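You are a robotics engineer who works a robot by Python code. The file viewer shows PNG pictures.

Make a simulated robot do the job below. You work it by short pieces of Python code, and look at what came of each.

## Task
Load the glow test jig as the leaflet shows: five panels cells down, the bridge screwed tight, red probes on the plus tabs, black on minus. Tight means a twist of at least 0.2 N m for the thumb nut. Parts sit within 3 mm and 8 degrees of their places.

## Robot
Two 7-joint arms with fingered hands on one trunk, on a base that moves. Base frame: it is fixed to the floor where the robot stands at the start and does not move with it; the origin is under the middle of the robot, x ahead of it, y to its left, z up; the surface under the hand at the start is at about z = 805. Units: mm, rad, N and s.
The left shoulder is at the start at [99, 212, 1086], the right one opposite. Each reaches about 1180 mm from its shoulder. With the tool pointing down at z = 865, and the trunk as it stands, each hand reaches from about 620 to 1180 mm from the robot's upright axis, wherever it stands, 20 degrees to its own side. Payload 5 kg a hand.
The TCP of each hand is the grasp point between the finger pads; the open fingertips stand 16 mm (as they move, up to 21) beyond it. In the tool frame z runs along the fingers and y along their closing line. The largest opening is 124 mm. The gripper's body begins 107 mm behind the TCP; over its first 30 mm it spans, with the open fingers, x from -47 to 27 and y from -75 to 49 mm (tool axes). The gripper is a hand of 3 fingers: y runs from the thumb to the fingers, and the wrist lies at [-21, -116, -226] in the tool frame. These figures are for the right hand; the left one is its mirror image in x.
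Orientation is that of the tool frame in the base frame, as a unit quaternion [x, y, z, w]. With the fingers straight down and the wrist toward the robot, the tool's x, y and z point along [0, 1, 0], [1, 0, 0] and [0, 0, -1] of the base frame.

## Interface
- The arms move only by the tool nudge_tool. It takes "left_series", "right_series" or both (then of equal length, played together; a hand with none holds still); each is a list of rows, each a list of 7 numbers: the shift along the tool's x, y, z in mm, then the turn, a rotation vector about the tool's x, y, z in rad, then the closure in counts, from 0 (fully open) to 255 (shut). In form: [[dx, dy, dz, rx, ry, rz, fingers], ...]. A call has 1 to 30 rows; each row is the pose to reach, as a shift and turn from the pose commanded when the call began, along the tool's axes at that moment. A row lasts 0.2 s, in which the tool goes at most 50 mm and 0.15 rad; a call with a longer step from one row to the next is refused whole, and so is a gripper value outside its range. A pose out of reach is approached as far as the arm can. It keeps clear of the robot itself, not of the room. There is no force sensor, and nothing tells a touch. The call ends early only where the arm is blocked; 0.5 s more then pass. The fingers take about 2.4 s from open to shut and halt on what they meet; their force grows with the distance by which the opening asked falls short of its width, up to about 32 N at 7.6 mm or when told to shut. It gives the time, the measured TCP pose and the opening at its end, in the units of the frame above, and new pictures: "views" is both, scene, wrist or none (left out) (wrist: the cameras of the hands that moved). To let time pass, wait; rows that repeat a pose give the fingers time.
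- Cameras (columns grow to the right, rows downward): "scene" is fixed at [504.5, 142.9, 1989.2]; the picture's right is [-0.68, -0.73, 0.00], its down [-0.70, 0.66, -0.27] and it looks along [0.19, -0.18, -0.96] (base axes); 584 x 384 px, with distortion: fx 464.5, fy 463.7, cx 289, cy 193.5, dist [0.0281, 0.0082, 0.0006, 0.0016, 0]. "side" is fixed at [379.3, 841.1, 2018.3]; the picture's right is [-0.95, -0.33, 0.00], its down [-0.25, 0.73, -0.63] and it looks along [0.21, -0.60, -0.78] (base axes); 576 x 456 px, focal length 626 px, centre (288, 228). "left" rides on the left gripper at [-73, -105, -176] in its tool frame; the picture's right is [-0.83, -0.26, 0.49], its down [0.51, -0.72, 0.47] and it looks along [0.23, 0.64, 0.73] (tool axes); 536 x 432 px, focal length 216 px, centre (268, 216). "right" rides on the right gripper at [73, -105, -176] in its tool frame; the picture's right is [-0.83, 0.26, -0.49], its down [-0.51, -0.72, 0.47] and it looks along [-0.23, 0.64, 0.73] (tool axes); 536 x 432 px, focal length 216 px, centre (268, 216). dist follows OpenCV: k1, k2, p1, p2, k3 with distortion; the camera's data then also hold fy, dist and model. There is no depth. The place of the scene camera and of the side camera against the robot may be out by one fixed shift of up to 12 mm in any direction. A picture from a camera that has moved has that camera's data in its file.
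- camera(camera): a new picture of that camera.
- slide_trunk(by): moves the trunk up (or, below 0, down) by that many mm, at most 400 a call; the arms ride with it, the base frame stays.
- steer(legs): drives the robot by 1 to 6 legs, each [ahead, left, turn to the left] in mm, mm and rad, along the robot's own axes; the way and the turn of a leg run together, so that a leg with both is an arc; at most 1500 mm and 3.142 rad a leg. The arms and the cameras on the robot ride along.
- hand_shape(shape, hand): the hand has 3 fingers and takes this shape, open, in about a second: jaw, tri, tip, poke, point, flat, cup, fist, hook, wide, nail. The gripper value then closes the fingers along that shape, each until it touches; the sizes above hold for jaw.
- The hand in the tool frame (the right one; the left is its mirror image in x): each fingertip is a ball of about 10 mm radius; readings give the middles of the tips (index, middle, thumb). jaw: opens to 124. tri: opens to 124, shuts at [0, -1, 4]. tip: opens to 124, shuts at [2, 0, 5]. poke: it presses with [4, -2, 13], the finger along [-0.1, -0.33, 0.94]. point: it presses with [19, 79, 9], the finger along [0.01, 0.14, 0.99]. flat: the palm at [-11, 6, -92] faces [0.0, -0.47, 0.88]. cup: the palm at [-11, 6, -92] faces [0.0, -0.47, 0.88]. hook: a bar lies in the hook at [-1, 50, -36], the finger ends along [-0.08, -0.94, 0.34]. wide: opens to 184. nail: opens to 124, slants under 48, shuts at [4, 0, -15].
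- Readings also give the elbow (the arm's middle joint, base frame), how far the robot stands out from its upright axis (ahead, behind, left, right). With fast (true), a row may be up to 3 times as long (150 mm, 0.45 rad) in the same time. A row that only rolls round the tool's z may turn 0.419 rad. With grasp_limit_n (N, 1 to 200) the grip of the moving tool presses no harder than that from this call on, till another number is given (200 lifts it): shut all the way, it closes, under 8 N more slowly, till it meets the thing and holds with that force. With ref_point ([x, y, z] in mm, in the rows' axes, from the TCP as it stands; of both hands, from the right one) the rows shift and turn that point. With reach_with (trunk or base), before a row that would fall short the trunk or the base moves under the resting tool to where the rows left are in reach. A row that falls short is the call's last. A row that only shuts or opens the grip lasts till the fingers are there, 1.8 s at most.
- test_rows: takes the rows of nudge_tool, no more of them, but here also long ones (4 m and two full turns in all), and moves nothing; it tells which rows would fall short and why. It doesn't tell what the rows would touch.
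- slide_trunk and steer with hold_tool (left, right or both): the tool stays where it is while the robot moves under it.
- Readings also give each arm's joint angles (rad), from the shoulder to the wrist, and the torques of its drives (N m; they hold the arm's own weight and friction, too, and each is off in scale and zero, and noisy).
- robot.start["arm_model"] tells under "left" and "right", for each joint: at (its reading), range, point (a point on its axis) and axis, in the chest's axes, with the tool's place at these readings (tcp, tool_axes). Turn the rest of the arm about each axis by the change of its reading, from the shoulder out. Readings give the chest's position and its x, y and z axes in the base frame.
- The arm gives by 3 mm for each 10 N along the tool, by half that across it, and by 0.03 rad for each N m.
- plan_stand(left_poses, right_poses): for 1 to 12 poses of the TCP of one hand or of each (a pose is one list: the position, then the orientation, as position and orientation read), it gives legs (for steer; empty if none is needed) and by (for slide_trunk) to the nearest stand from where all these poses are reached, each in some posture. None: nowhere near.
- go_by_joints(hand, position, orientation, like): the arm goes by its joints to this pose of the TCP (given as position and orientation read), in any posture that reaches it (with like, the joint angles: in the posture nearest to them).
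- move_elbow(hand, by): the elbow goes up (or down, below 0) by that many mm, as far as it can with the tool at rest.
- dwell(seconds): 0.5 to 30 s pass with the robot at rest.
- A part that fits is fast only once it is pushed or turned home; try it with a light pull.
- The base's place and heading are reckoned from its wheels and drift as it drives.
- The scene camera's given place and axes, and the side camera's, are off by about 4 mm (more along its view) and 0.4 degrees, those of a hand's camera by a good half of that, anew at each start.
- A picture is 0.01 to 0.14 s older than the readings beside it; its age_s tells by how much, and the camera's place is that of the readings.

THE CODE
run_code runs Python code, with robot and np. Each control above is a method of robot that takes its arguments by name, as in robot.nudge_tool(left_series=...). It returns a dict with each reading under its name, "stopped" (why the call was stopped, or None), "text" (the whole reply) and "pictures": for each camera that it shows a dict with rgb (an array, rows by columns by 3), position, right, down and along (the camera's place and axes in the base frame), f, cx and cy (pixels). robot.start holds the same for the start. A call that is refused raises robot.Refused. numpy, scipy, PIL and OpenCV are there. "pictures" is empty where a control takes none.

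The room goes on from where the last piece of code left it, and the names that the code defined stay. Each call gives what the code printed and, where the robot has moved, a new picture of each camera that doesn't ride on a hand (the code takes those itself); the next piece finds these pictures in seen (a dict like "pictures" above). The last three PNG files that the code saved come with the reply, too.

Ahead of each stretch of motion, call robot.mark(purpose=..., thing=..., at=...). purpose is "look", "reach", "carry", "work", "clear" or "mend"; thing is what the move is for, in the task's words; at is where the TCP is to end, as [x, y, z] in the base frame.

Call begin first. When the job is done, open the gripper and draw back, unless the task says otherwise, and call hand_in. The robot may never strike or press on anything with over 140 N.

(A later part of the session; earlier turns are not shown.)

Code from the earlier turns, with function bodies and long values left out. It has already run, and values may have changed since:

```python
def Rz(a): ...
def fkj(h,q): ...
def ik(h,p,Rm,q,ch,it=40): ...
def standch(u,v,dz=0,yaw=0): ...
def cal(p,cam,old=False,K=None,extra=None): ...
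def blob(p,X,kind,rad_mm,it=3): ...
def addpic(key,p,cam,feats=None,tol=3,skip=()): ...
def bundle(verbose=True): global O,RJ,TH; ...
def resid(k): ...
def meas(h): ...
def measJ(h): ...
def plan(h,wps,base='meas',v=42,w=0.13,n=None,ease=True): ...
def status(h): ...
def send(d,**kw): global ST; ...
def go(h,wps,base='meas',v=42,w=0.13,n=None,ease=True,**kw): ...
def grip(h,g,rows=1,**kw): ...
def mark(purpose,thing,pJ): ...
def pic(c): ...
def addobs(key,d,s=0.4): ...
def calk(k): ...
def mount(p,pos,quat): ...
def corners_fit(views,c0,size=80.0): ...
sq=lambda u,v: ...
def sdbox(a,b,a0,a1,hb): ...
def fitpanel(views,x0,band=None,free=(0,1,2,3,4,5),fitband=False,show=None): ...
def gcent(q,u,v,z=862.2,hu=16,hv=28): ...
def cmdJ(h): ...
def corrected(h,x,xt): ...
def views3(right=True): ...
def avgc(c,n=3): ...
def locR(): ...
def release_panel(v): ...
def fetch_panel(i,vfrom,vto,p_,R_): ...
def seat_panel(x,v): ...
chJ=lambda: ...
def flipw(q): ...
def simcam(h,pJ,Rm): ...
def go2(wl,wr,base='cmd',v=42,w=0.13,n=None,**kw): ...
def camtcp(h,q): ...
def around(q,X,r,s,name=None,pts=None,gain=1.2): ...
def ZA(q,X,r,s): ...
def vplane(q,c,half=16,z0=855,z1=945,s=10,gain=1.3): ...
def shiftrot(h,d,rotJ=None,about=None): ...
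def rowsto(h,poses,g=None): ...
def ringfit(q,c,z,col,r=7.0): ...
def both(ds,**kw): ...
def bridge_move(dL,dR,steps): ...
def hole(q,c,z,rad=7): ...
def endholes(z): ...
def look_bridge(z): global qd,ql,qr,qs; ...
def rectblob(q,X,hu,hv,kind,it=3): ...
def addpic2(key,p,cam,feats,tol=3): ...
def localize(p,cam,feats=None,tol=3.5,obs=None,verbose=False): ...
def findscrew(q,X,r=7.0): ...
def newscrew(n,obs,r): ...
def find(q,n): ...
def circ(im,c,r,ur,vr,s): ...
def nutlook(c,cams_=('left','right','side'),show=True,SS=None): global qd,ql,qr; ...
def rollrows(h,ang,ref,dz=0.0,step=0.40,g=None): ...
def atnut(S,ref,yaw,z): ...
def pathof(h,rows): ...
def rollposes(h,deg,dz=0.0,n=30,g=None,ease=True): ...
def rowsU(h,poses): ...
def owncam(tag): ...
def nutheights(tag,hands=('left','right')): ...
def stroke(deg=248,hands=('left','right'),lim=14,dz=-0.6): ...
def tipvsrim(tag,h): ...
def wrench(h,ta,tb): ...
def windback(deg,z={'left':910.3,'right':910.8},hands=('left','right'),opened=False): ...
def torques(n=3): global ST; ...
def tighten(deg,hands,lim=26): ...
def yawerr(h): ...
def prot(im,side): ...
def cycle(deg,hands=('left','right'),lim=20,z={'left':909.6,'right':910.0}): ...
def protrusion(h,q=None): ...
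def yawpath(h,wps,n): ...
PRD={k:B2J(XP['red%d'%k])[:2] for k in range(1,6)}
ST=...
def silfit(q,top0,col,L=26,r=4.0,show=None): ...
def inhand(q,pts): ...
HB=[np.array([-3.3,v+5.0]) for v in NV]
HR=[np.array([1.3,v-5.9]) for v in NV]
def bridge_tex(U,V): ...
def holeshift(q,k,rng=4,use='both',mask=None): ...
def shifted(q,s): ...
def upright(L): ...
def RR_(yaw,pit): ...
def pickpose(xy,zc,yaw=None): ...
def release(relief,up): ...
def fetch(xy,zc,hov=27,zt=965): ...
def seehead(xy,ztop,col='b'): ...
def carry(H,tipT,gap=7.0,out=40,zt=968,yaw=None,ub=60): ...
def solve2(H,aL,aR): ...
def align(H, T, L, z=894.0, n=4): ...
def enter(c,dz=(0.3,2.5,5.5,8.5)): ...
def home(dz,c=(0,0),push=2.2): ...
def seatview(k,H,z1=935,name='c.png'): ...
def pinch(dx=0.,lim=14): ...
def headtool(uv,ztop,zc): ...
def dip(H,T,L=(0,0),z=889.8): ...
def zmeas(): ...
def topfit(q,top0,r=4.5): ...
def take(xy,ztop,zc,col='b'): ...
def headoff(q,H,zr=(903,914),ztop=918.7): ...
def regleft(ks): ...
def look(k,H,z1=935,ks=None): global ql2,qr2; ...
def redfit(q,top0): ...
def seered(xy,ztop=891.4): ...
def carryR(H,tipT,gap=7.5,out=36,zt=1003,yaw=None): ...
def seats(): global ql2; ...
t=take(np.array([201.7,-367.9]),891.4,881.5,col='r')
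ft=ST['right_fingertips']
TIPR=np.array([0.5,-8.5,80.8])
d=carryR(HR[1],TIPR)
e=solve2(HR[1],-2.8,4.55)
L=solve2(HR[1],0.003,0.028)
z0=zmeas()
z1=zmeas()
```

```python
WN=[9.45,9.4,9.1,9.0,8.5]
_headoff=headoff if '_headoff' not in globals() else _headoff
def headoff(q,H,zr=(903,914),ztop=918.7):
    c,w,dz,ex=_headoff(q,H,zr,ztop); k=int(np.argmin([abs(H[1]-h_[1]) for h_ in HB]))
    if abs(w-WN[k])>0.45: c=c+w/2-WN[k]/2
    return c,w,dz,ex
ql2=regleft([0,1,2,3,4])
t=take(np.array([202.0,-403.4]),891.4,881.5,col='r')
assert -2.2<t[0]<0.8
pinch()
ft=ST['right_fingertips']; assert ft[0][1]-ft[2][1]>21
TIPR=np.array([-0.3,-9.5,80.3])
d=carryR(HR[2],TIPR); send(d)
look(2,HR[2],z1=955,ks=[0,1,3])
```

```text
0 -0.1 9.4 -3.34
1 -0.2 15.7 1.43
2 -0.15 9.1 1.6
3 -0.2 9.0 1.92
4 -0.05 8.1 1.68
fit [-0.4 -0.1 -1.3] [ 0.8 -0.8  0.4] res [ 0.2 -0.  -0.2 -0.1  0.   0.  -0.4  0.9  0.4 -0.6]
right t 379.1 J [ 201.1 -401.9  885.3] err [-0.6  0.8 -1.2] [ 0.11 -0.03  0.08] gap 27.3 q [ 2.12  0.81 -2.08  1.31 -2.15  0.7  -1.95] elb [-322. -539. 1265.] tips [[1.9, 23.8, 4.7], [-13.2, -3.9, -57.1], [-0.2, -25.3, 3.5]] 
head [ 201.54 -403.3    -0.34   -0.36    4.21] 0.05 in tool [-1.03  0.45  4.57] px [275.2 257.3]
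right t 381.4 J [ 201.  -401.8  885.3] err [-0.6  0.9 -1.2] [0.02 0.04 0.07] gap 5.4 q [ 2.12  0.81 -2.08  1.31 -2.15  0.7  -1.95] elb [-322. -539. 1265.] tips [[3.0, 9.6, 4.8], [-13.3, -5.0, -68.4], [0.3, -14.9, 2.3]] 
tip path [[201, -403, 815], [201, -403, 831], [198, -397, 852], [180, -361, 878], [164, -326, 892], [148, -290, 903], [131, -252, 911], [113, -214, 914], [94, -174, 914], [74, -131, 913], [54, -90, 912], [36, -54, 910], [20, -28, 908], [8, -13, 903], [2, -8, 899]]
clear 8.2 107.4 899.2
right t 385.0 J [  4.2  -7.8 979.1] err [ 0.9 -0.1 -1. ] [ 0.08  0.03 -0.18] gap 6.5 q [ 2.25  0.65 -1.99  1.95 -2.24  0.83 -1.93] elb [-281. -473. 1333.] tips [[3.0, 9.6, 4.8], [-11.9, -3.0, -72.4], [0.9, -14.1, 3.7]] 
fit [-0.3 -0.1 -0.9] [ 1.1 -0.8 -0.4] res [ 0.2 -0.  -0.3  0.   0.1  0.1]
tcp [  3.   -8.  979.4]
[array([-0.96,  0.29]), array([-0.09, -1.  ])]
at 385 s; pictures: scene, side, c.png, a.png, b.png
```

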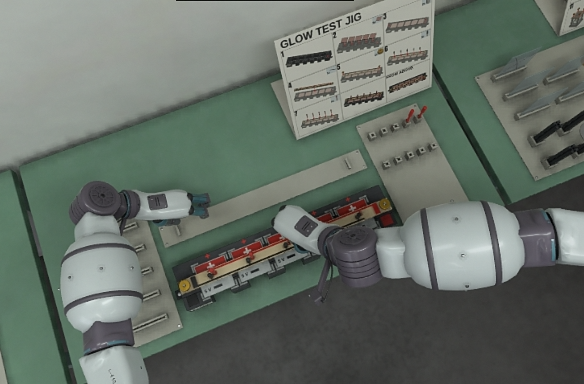

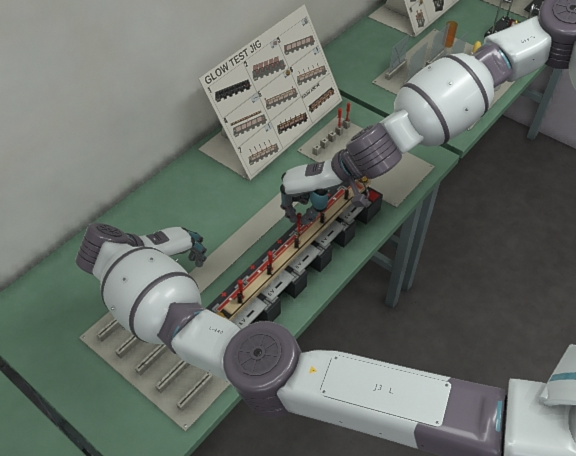

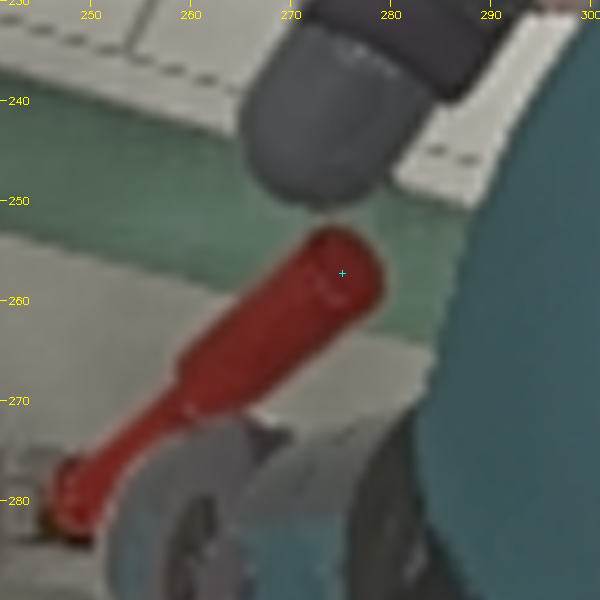

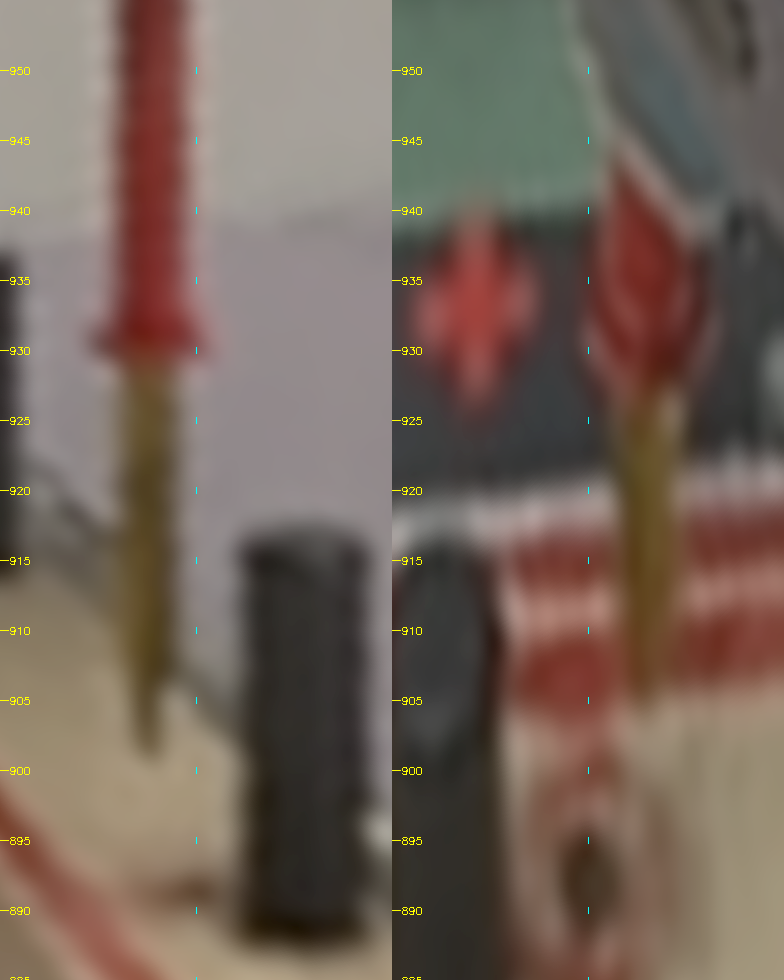

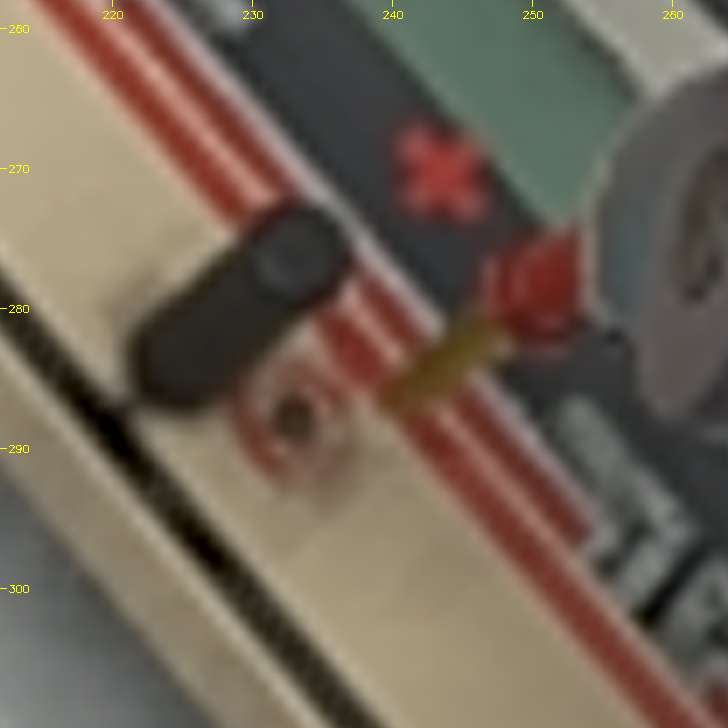

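```python
e=solve2(HR[2],-3.2,4.0); L=solve2(HR[2],-0.009,-0.008); print(e,L)
dip(HR[2],np.r_[HR[2]+e,900.1],L)
look(2,HR[2],z1=955,ks=[0,1,3])
```

```text
[ 2.07 -4.21] [0.01 0.01]
err [ 0.3 -0.1 -0.8] move [ -1.9   4.1 -10.8]
right t 386.4 J [  2.8  -4.5 968.9] err [ 0.4 -1.4 -0.4] [0.25 0.07 0.23] gap 6.5 q [ 2.24  0.64 -1.99  1.93 -2.23  0.83 -1.94] elb [-278. -471. 1323.] tips [[3.0, 9.6, 4.8], [-11.9, -3.0, -72.4], [0.9, -14.1, 3.7]] 
fit [-0.1  0.2 -0.9] [ 0.6 -0.6 -0.3] res [ 0.1 -0.  -0.2  0.1  0.  -0. ]
tcp [  2.6  -2.8 969. ]
[array([-0.96,  0.29]), array([-0.13, -0.99])]
at 386 s; pictures: scene, side, a.png, b.png
```

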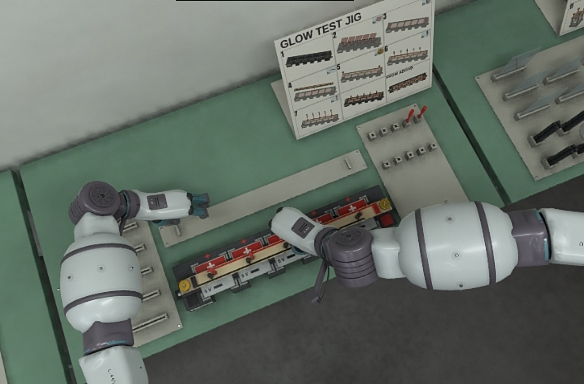

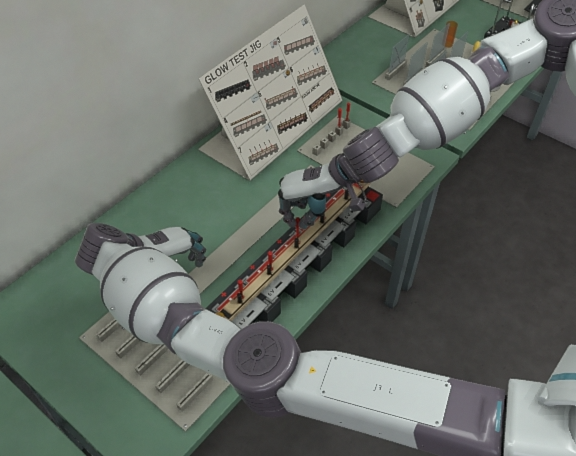

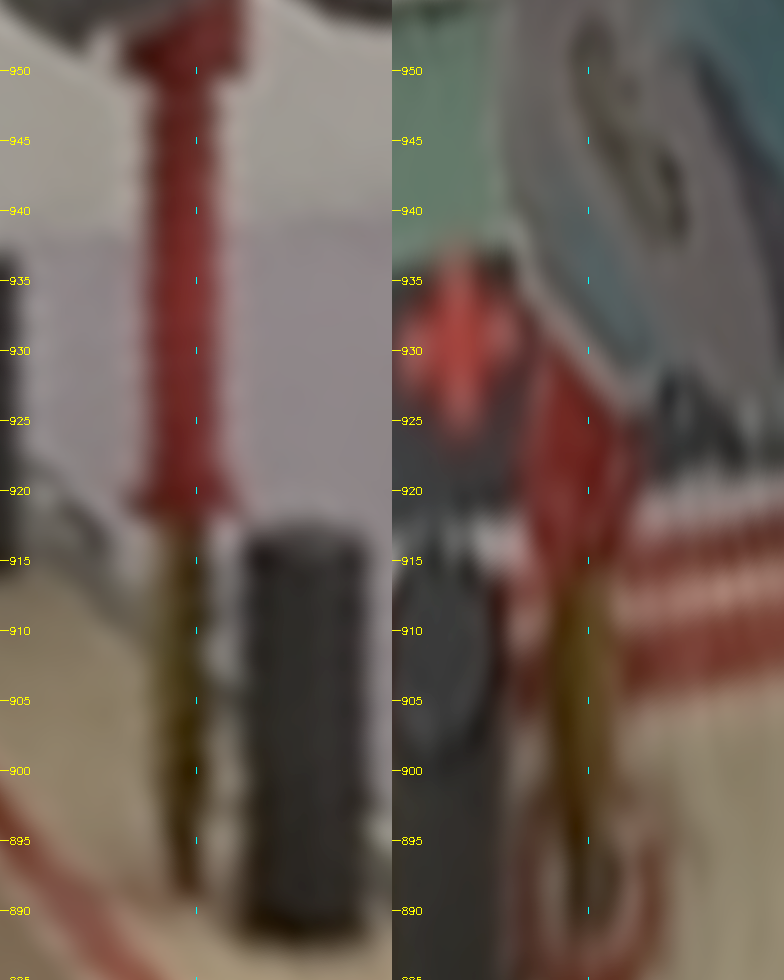

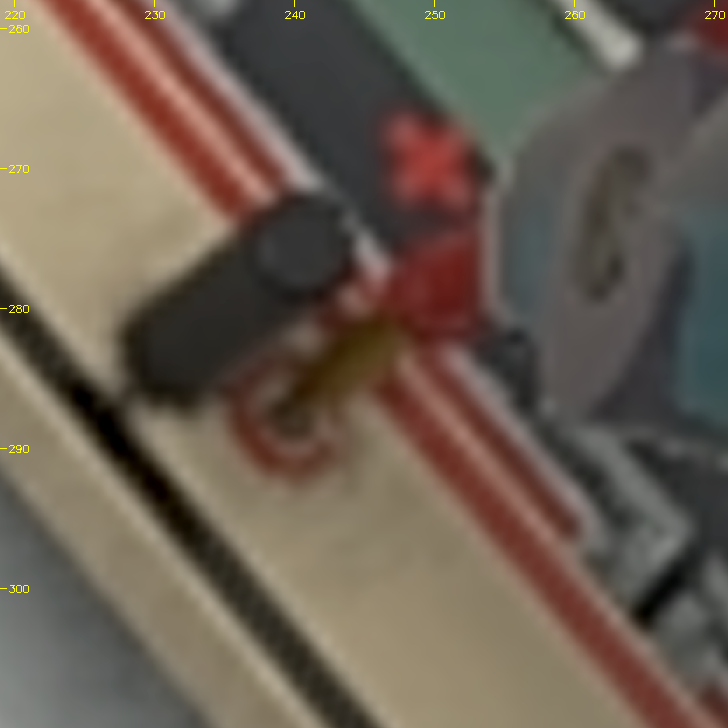

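```python
z0=zmeas(); home(27.7,(-0.5,-0.5),push=2.2); z1=zmeas(); print('went',z0-z1)
assert z0-z1>26.3
release(0.5,42)
fetch(PRD[4]+[0.3,-0.2],881.5,zt=988)
x=seered(PRD[4]); seats()
```

```text
right t 388.2 J [  1.6  -3.8 941.7] err [-0.3 -0.2  2.3] [ 0.2  -0.04  0.31] gap 5.1 q [ 2.19  0.64 -1.99  1.92 -2.3   0.82 -1.91] elb [-270. -469. 1306.] tips [[3.0, 8.7, 5.3], [-11.9, -3.0, -72.4], [0.9, -14.1, 3.7]] 
wrench [-0.6 -1.5 -5. ] camtcp [  1.4  -3.3 941.3] cmd [  1.9  -3.6 939.4]
went 27.80858309889038
right t 390.9 J [  0.7  -3.4 980.6] err [-1.2  0.2 -1.3] [ 0.21 -0.04  0.23] gap 29.4 q [ 2.25  0.64 -1.98  1.94 -2.21  0.83 -1.95] elb [-279. -468. 1331.] tips [[2.0, 25.1, 5.4], [-13.0, -4.9, -57.5], [0.1, -27.1, 4.3]] 
right t 394.3 J [ 201.3 -438.1  912.3] err [-0.1 -1.  -1.2] [ 0.03  0.05 -0.08] gap 29.4 q [ 2.16  0.86 -2.07  1.3  -2.08  0.7  -2.05] elb [-338. -547. 1276.] tips [[2.0, 25.1, 5.4], [-13.0, -4.9, -57.5], [0.1, -27.1, 4.3]] 
head [ 202.21 -439.35    0.37   -0.29    4.11] 0.06 tcp [ 200.2 -438.2  911.8] cmd [ 201.4 -437.   913.5]
1 -0.5 15.5 1.23
2 -0.45 14.7 1.2
3 -0.4 8.8 1.63
fit [-0.2  0.4 -0.6] [ 1.7 -0.8  0.1] res [-0.1  0.2 -0.  -0.6  0.1  0.5]
at 394 s; pictures: scene, side, a.png, c.png
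```

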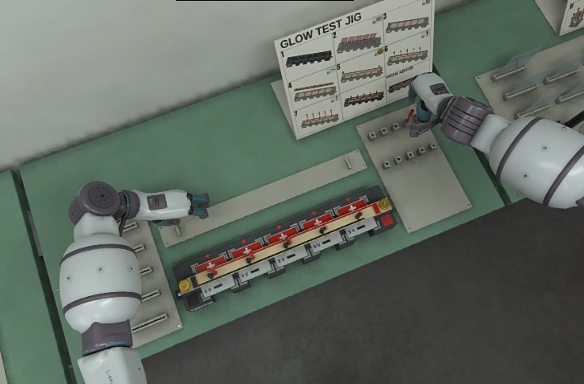

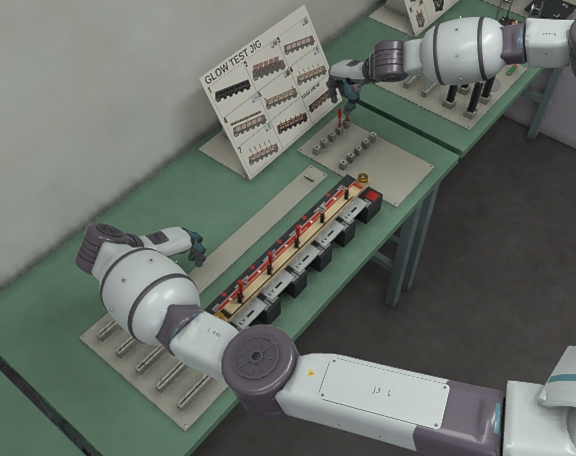

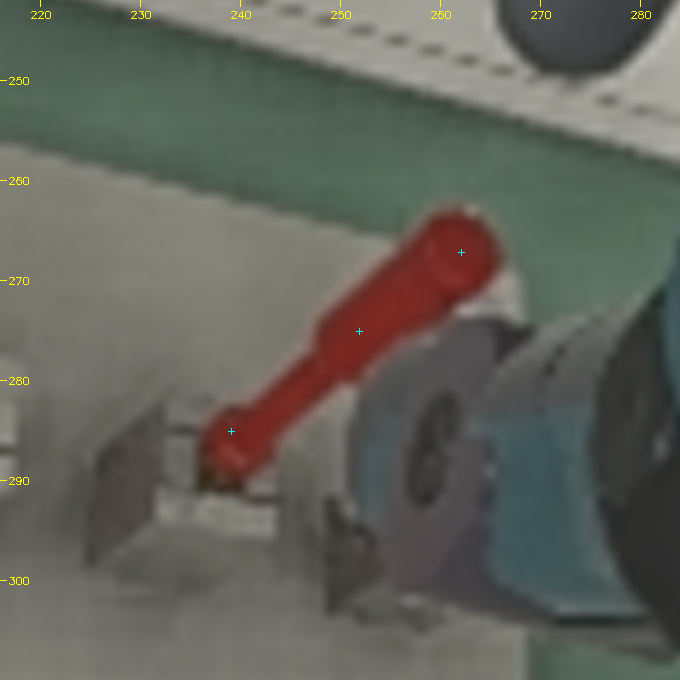

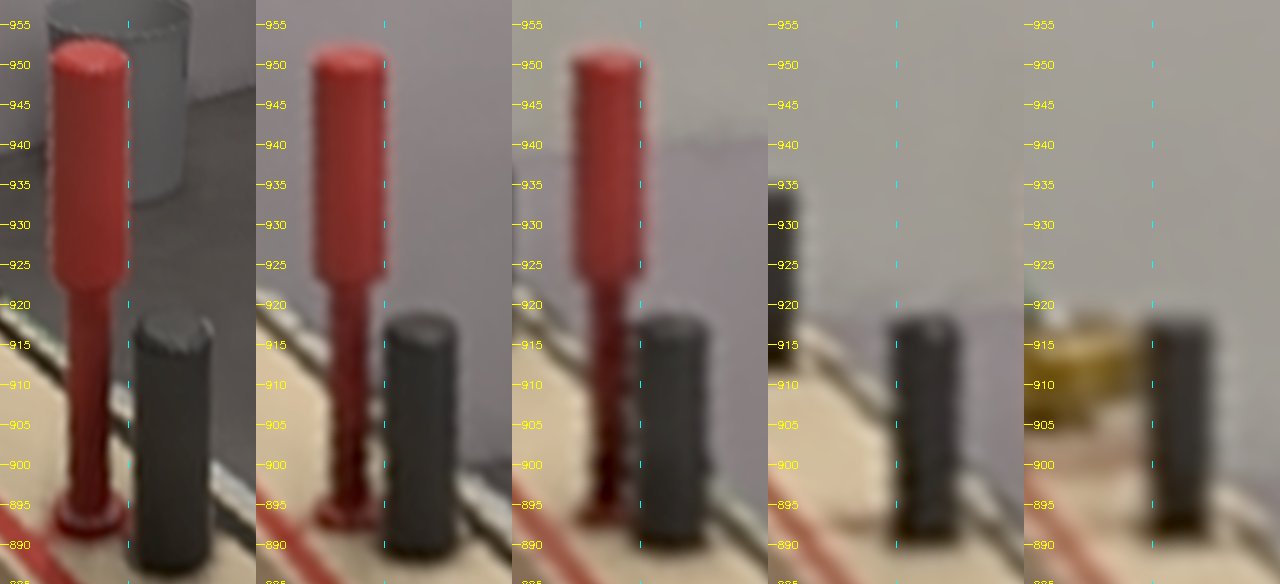

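```python
t=take(np.array([201.7,-438.8]),891.4,881.5,col='r')
assert -2.2<t[0]<0.8
pinch()
ft=ST['right_fingertips']; assert ft[0][1]-ft[2][1]>21
TIPR=np.array([-0.5,-9.0,80.0])
d=carryR(HR[3],TIPR); send(d)
look(3,HR[3],z1=955,ks=[0,1,2,3])
```

```text
right t 395.3 J [ 200.7 -438.   885.7] err [-0.7  0.1 -0.8] [ 0.03  0.05 -0.08] gap 25.8 q [ 2.12  0.85 -2.07  1.28 -2.11  0.67 -2.03] elb [-332. -546. 1262.] tips [[1.7, 24.3, 4.8], [-13.0, -4.9, -57.5], [0.2, -24.9, 4.0]] 
head [ 201.85 -438.35   -0.36   -0.21    4.21] 0.07 in tool [-0.48  0.56  4.5 ] px [274.8 256.9]
right t 397.5 J [ 200.6 -437.9  885.3] err [-0.8  0.2 -1.2] [ 0.03  0.05 -0.08] gap 6.0 q [ 2.12  0.85 -2.07  1.28 -2.11  0.67 -2.03] elb [-331. -546. 1261.] tips [[3.0, 12.8, 4.9], [-13.0, -4.0, -69.5], [0.0, -11.3, 2.5]] 
tip path [[201, -438, 815], [201, -438, 831], [198, -434, 851], [179, -401, 877], [161, -368, 893], [142, -333, 905], [123, -298, 913], [103, -262, 914], [81, -222, 914], [58, -182, 912], [37, -148, 911], [19, -123, 908], [7, -108, 903], [2, -104, 899]]
clear 8.2 73.3 899.2
right t 400.7 J [   3.5 -102.4  977.8] err [ 0.7  0.4 -1.9] [-0.11  0.21  0.14] gap 5.7 q [ 2.28  0.83 -2.02  1.98 -2.18  0.75 -2.1 ] elb [-334. -542. 1324.] tips [[3.0, 12.8, 4.9], [-12.7, -2.8, -70.9], [0.0, -11.3, 2.5]] 
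fit [-0.6 -0.1 -0.8] [ 1.7 -0.8  0.2] res [ 0.4 -0.  -0.5  0.5 -0.1 -1.3  0.3  0.8]
tcp [   2.6 -101.4  978. ]
[array([-0.97,  0.23]), array([-0.1, -1. ])]
at 401 s; pictures: scene, side, c.png, a.png, b.png
```

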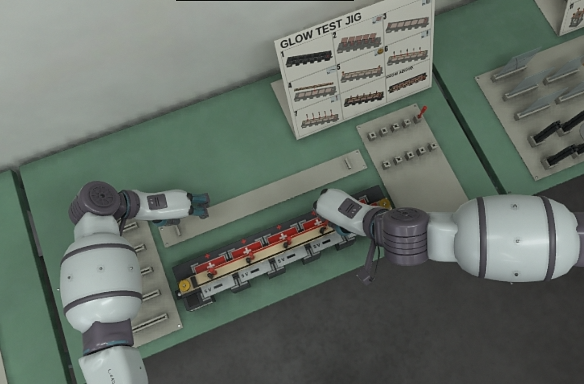

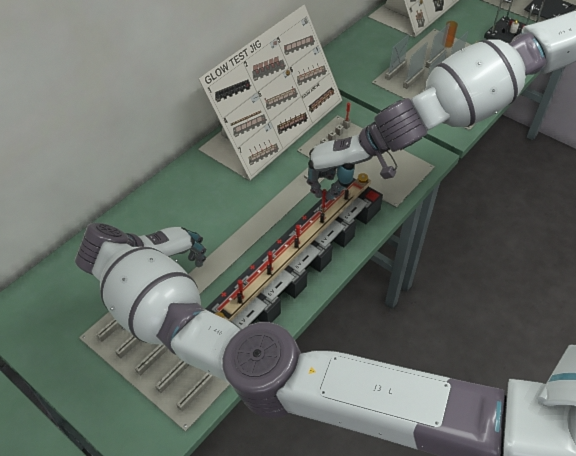

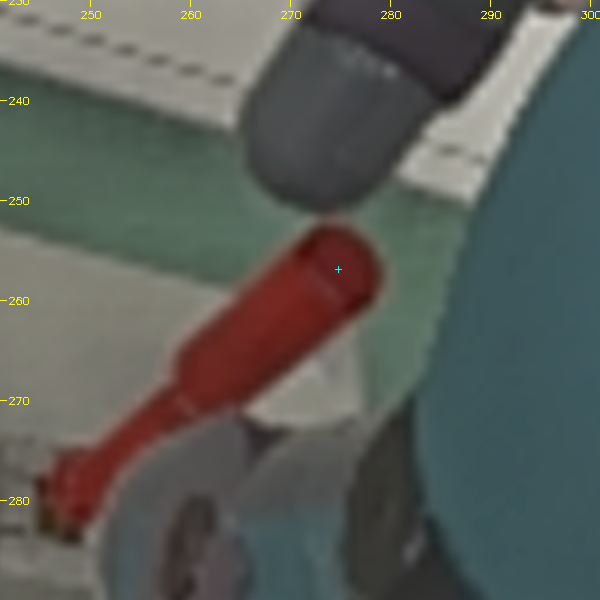

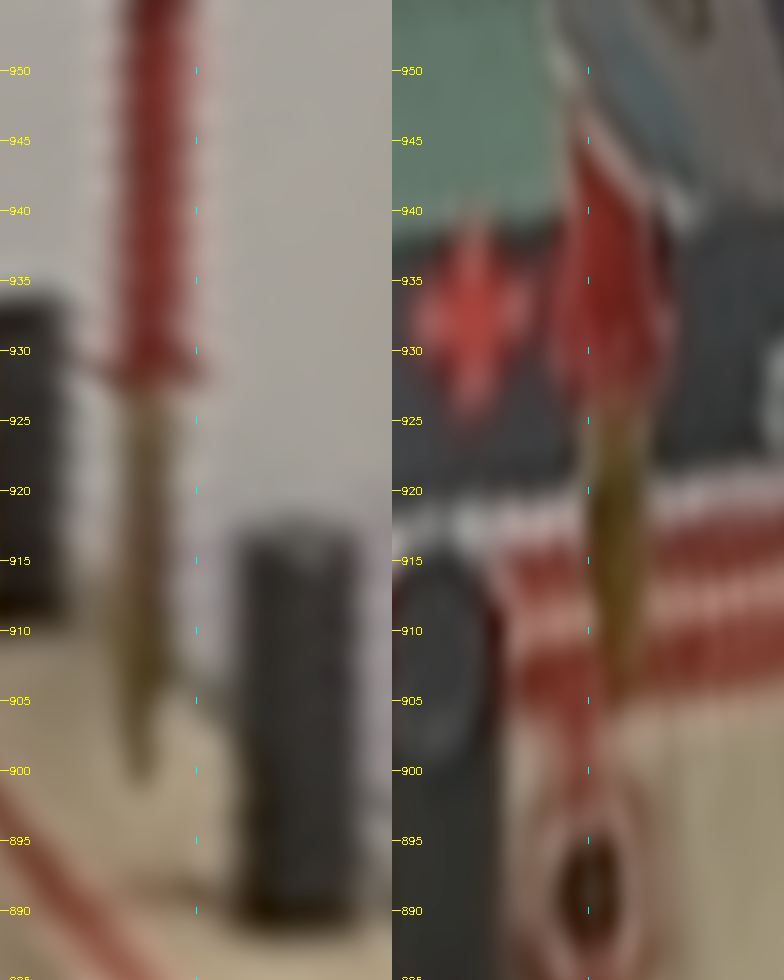

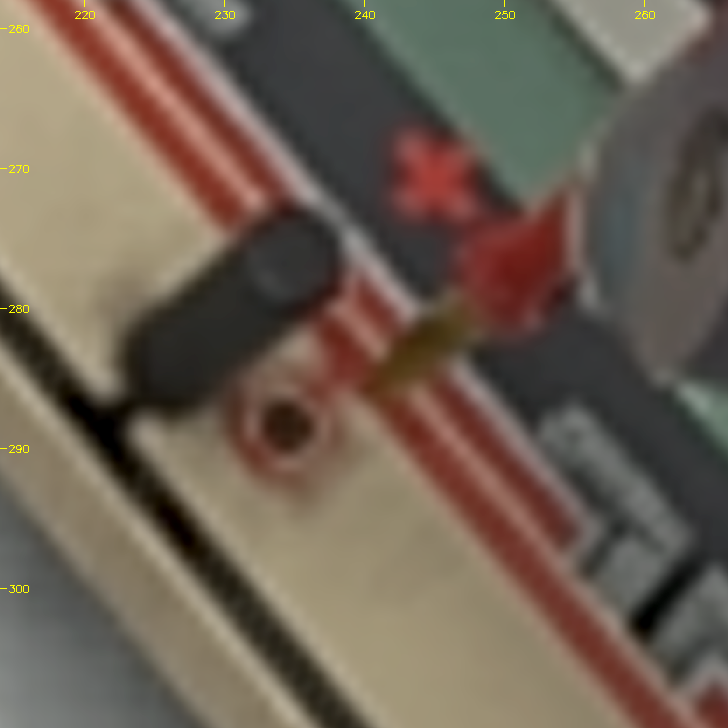

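```python
e=solve2(HR[3],-3.8,2.3); L=solve2(HR[3],-0.024,0.022); print(e,L)
dip(HR[3],np.r_[HR[3]+e,898.6],L)
look(3,HR[3],z1=955,ks=[0,1,2,3])
```

```text
[ 3.28 -2.64] [ 0.02 -0.02]
err [ 0.2  0.9 -1.8] move [-3.1  3.2 -9.9]
right t 402.2 J [   1.8 -100.8  970.2] err [0.6 0.8 0.4] [-0.11  0.05  0.15] gap 5.0 q [ 2.26  0.84 -2.02  1.97 -2.17  0.73 -2.1 ] elb [-334. -542. 1316.] tips [[3.0, 12.8, 4.9], [-12.7, -2.8, -70.9], [1.0, -12.0, 3.9]] 
fit [-0.6 -0.2 -0.5] [ 3.1 -1.1  0.3] res [ 0.3 -0.  -0.4  0.4 -0.  -1.6  0.2  1.2]
tcp [   1.  -100.9  969. ]
[array([-0.97,  0.23]), array([-0.08, -1.  ])]
at 402 s; pictures: scene, side, a.png, b.png
```

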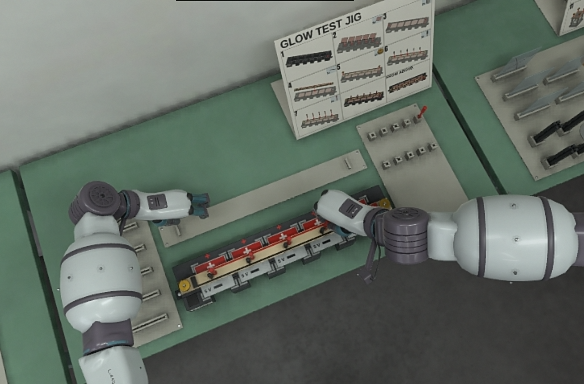

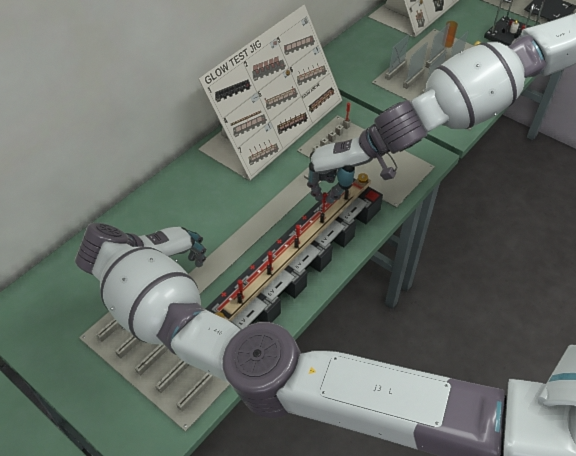

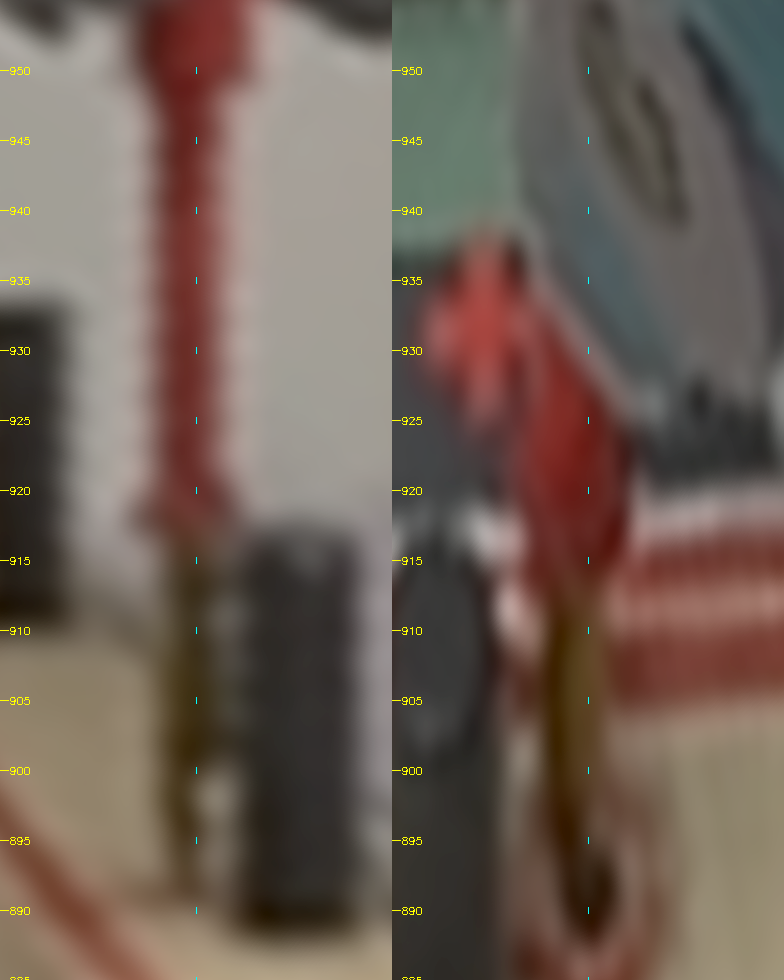

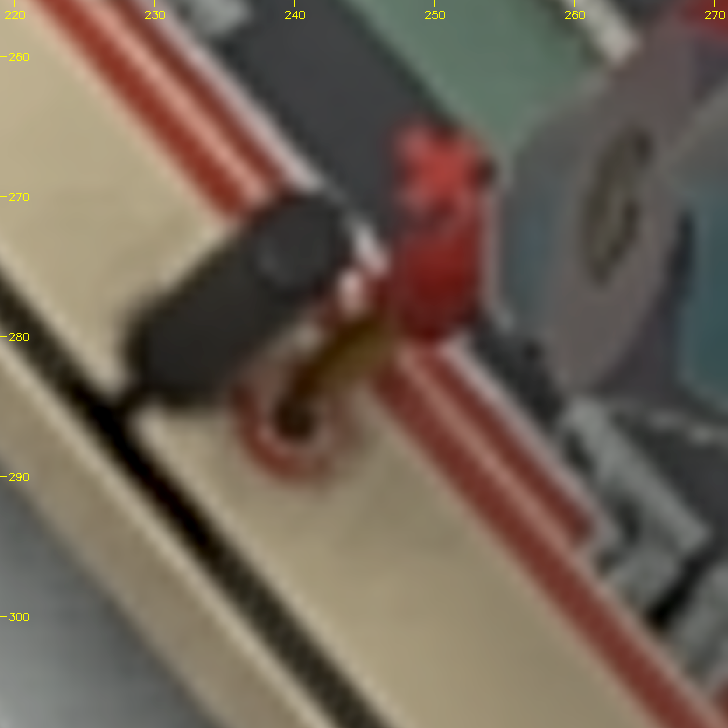

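```python
z0=zmeas(); home(27.2,(-0.5,-0.8),push=2.2); z1=zmeas(); print('went',z0-z1)
assert z0-z1>25.8
release(0.5,42)
fetch(PRD[5]+[0.5,-0.6],881.5,zt=988)
x=seered(PRD[5]); seats()
```

```text
right t 404.0 J [   1.4 -103.   941.9] err [ 0.7 -0.6  1.5] [-0.05 -0.1   0.23] gap 5.1 q [ 2.2   0.84 -2.02  1.96 -2.24  0.71 -2.07] elb [-328. -542. 1299.] tips [[3.0, 12.8, 4.9], [-12.7, -2.8, -70.9], [1.0, -11.5, 3.3]] 
wrench [ 0.2 -1.2 -2.7] camtcp [  -0.1 -102.5  943. ] cmd [   0.7 -102.4  940.4]
went 27.44924359450647
right t 406.9 J [   1.2 -102.   981.7] err [ 0.4  0.4 -1.2] [-0.11  0.05  0.15] gap 30.6 q [ 2.28  0.84 -2.01  1.98 -2.14  0.74 -2.12] elb [-335. -546. 1322.] tips [[1.4, 26.0, 4.8], [-12.8, -3.9, -56.7], [0.8, -26.5, 3.4]] 
right t 409.9 J [ 197.  -473.4  912.6] err [ 0.  -0.9 -0.9] [ 0.27 -0.18  0.19] gap 30.6 q [ 2.13  0.89 -2.06  1.27 -2.04  0.66 -2.13] elb [-347. -560. 1272.] tips [[1.4, 26.0, 4.8], [-12.8, -3.9, -56.7], [0.8, -26.5, 3.4]] 
head [ 197.57 -474.13    0.26   -0.07    3.95] 0.06 tcp [ 196.  -473.   911.3] cmd [ 197.  -472.5  913.5]
1 -0.2 15.7 1.23
2 -0.25 14.8 1.1
3 -0.2 14.1 2.03
fit [-0.3 -0.1 -0.4] [ 2.9 -1.2 -0. ] res [ 0.1  0.3 -0.2 -1.4  0.1  1.1]
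at 410 s; pictures: scene, side, a.png, c.png
```

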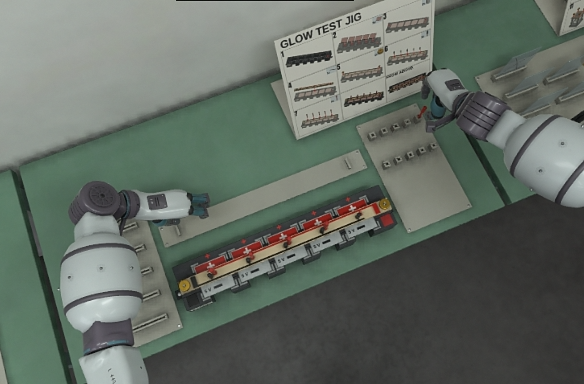

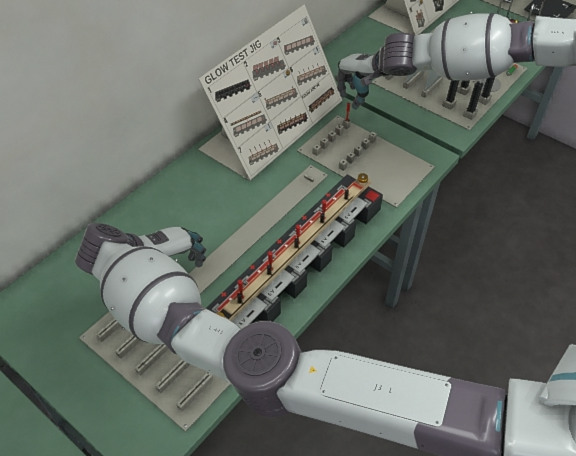

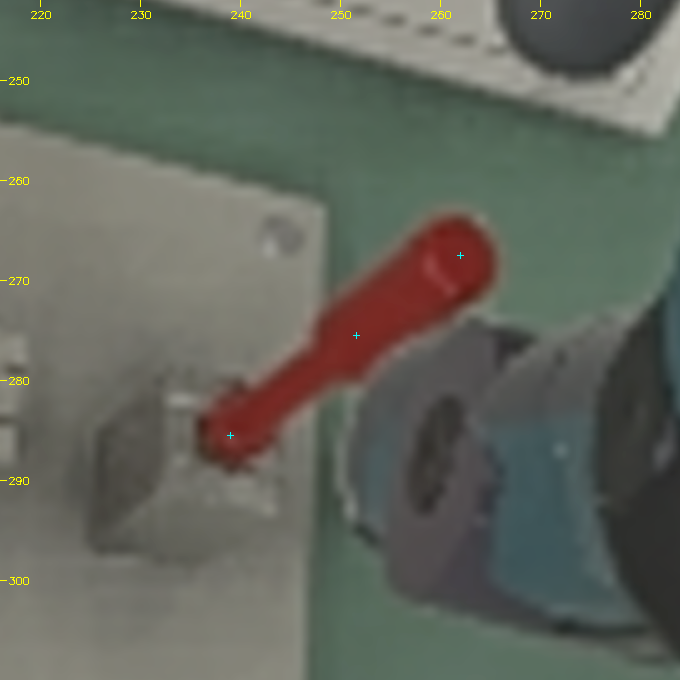

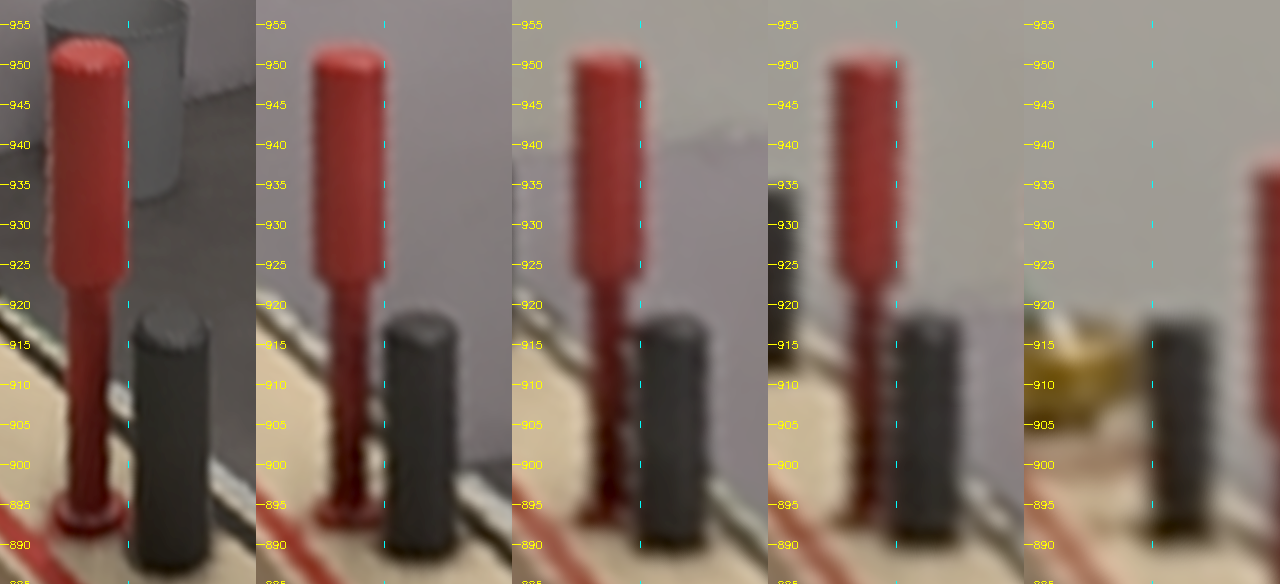

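```python
t=take(np.array([197.6,-473.7]),891.4,881.5,col='r')
assert -2.2<t[0]<0.8
pinch()
ft=ST['right_fingertips']; assert ft[0][1]-ft[2][1]>21
TIPR=np.array([0.3,-7.0,80.3])
d=carryR(HR[4],TIPR); send(d)
look(4,HR[4],z1=955,ks=[0,1,2,3])
```

```text
right t 411.1 J [ 196.4 -473.7  884.3] err [-0.9 -0.8 -2.2] [ 0.19 -0.11  0.18] gap 27.3 q [ 2.09  0.88 -2.06  1.25 -2.07  0.63 -2.1 ] elb [-344. -560. 1262.] tips [[1.7, 23.8, 5.1], [-12.8, -3.9, -56.7], [0.2, -24.6, 3.5]] 
head [ 197.79 -473.96   -0.17    0.07    3.99] 0.06 in tool [0.16 1.14 3.59] px [275.  255.8]
right t 413.3 J [ 196.5 -473.7  884. ] err [-0.8 -0.7 -2.5] [ 0.19 -0.11  0.18] gap 8.4 q [ 2.09  0.88 -2.06  1.25 -2.07  0.63 -2.1 ] elb [-343. -560. 1261.] tips [[3.2, 12.0, 4.8], [-12.2, -4.3, -70.4], [0.0, -13.1, 3.0]] 
tip path [[199, -473, 815], [199, -473, 830], [197, -470, 849], [176, -441, 874], [155, -410, 892], [135, -378, 907], [113, -345, 914], [89, -311, 914], [62, -274, 913], [38, -241, 911], [19, -217, 908], [7, -203, 903], [2, -198, 899]]
clear 8.2 25.6 899.2
right t 416.3 J [   0.5 -200.1  979.6] err [-0.8 -0.8 -0.2] [-0.09  0.22 -0.18] gap 7.3 q [ 2.29  1.01 -2.04  1.98 -2.08  0.68 -2.33] elb [-397. -596. 1312.] tips [[3.2, 12.0, 4.8], [-12.5, -2.8, -71.4], [0.0, -13.1, 3.0]] 
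fit [-0.6 -0.3 -0.3] [ 3.4 -1.2 -0. ] res [ 0.2 -0.  -0.4  0.4  0.2 -1.7 -0.   1.4]
tcp [   0.2 -199.4  978.6]
[array([-0.98,  0.19]), array([-0.08, -1.  ])]
at 416 s; pictures: scene, side, c.png, a.png, b.png
```

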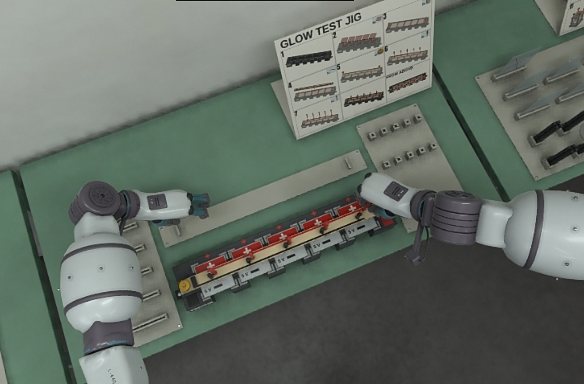

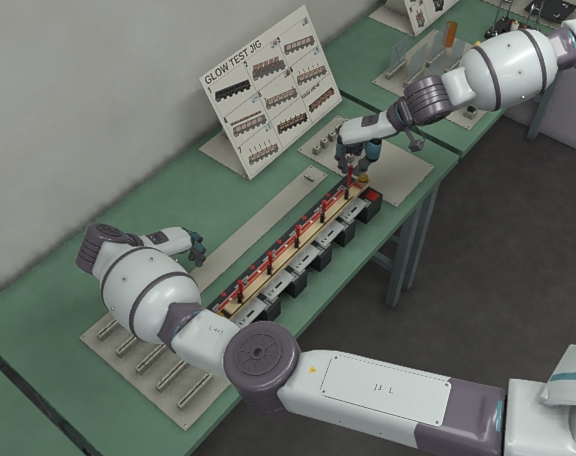

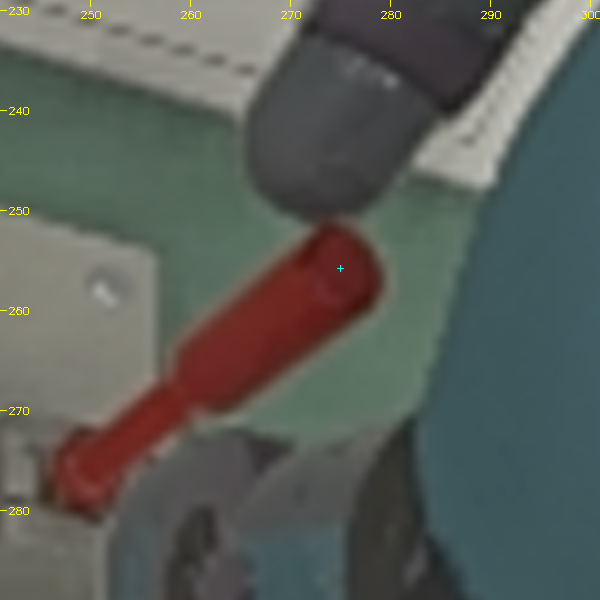

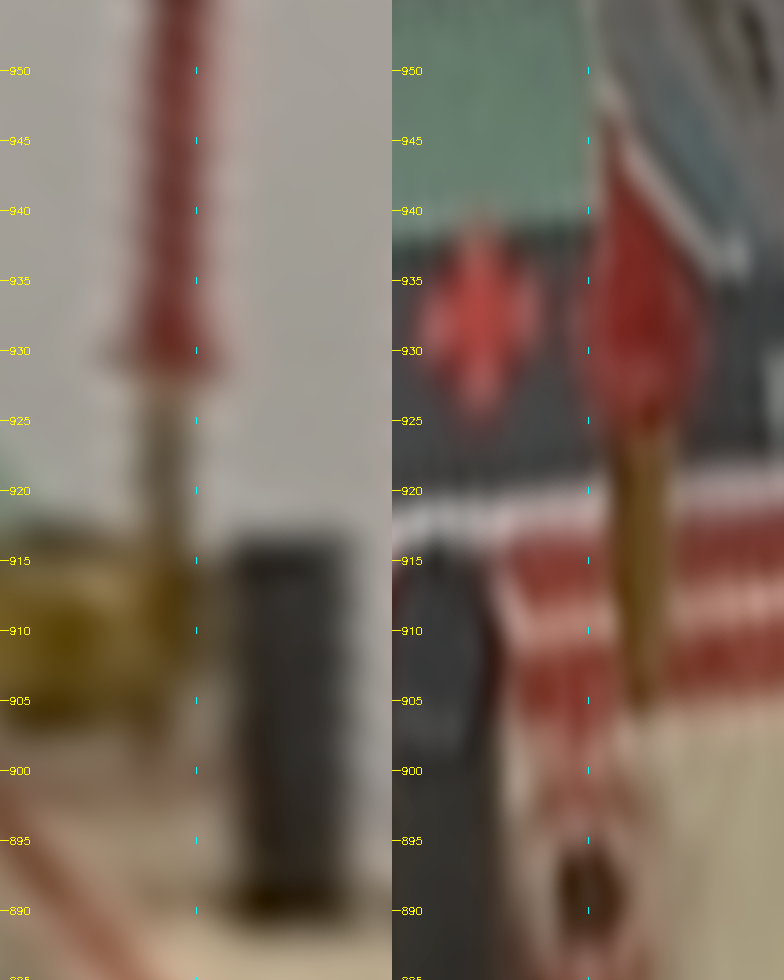

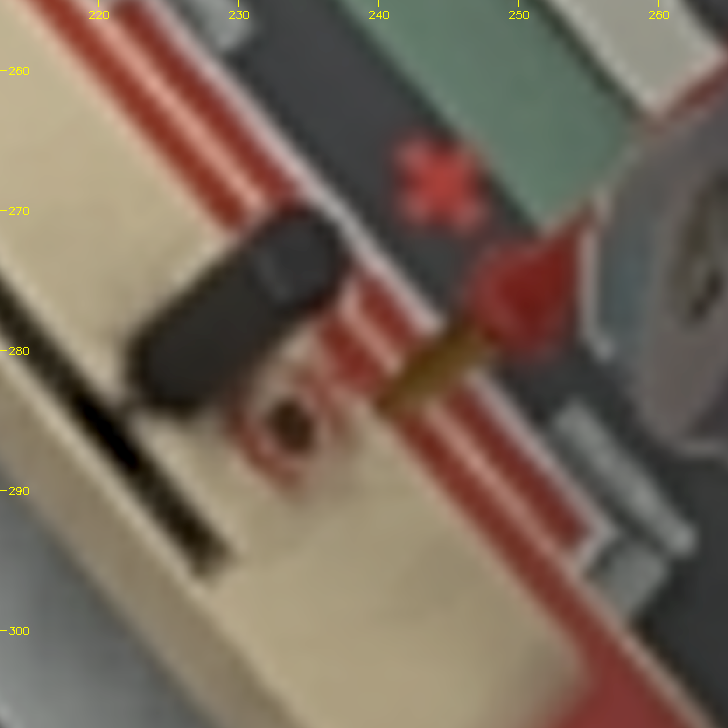

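```python
e=solve2(HR[4],-2.85,3.8); L=solve2(HR[4],-0.04,0.0); print(e,L)
dip(HR[4],np.r_[HR[4]+e,899.2],L)
look(4,HR[4],z1=955,ks=[0,1,2,3])
```

```text
[ 2.12 -3.99] [ 0.04 -0.  ]
err [-1.  -0.4 -0.7] move [-2.7  3.8 -9.8]
right t 417.6 J [   1.2 -196.5  968.9] err [-0.7 -0.6 -1.1] [ 0.03 -0.1  -0.21] gap 7.3 q [ 2.28  0.99 -2.04  1.95 -2.03  0.68 -2.34] elb [-391. -591. 1311.] tips [[3.2, 12.0, 4.8], [-12.5, -2.8, -71.4], [0.0, -13.1, 3.0]] 
fit [-0.5 -0.3 -0.7] [ 2.4 -1.  -0. ] res [ 0.2 -0.  -0.2  0.3 -0.3 -1.   0.2  0.8]
tcp [   1.2 -195.3  969.1]
[array([-0.98,  0.19]), array([-0.11, -0.99])]
at 418 s; pictures: scene, side, a.png, b.png
```

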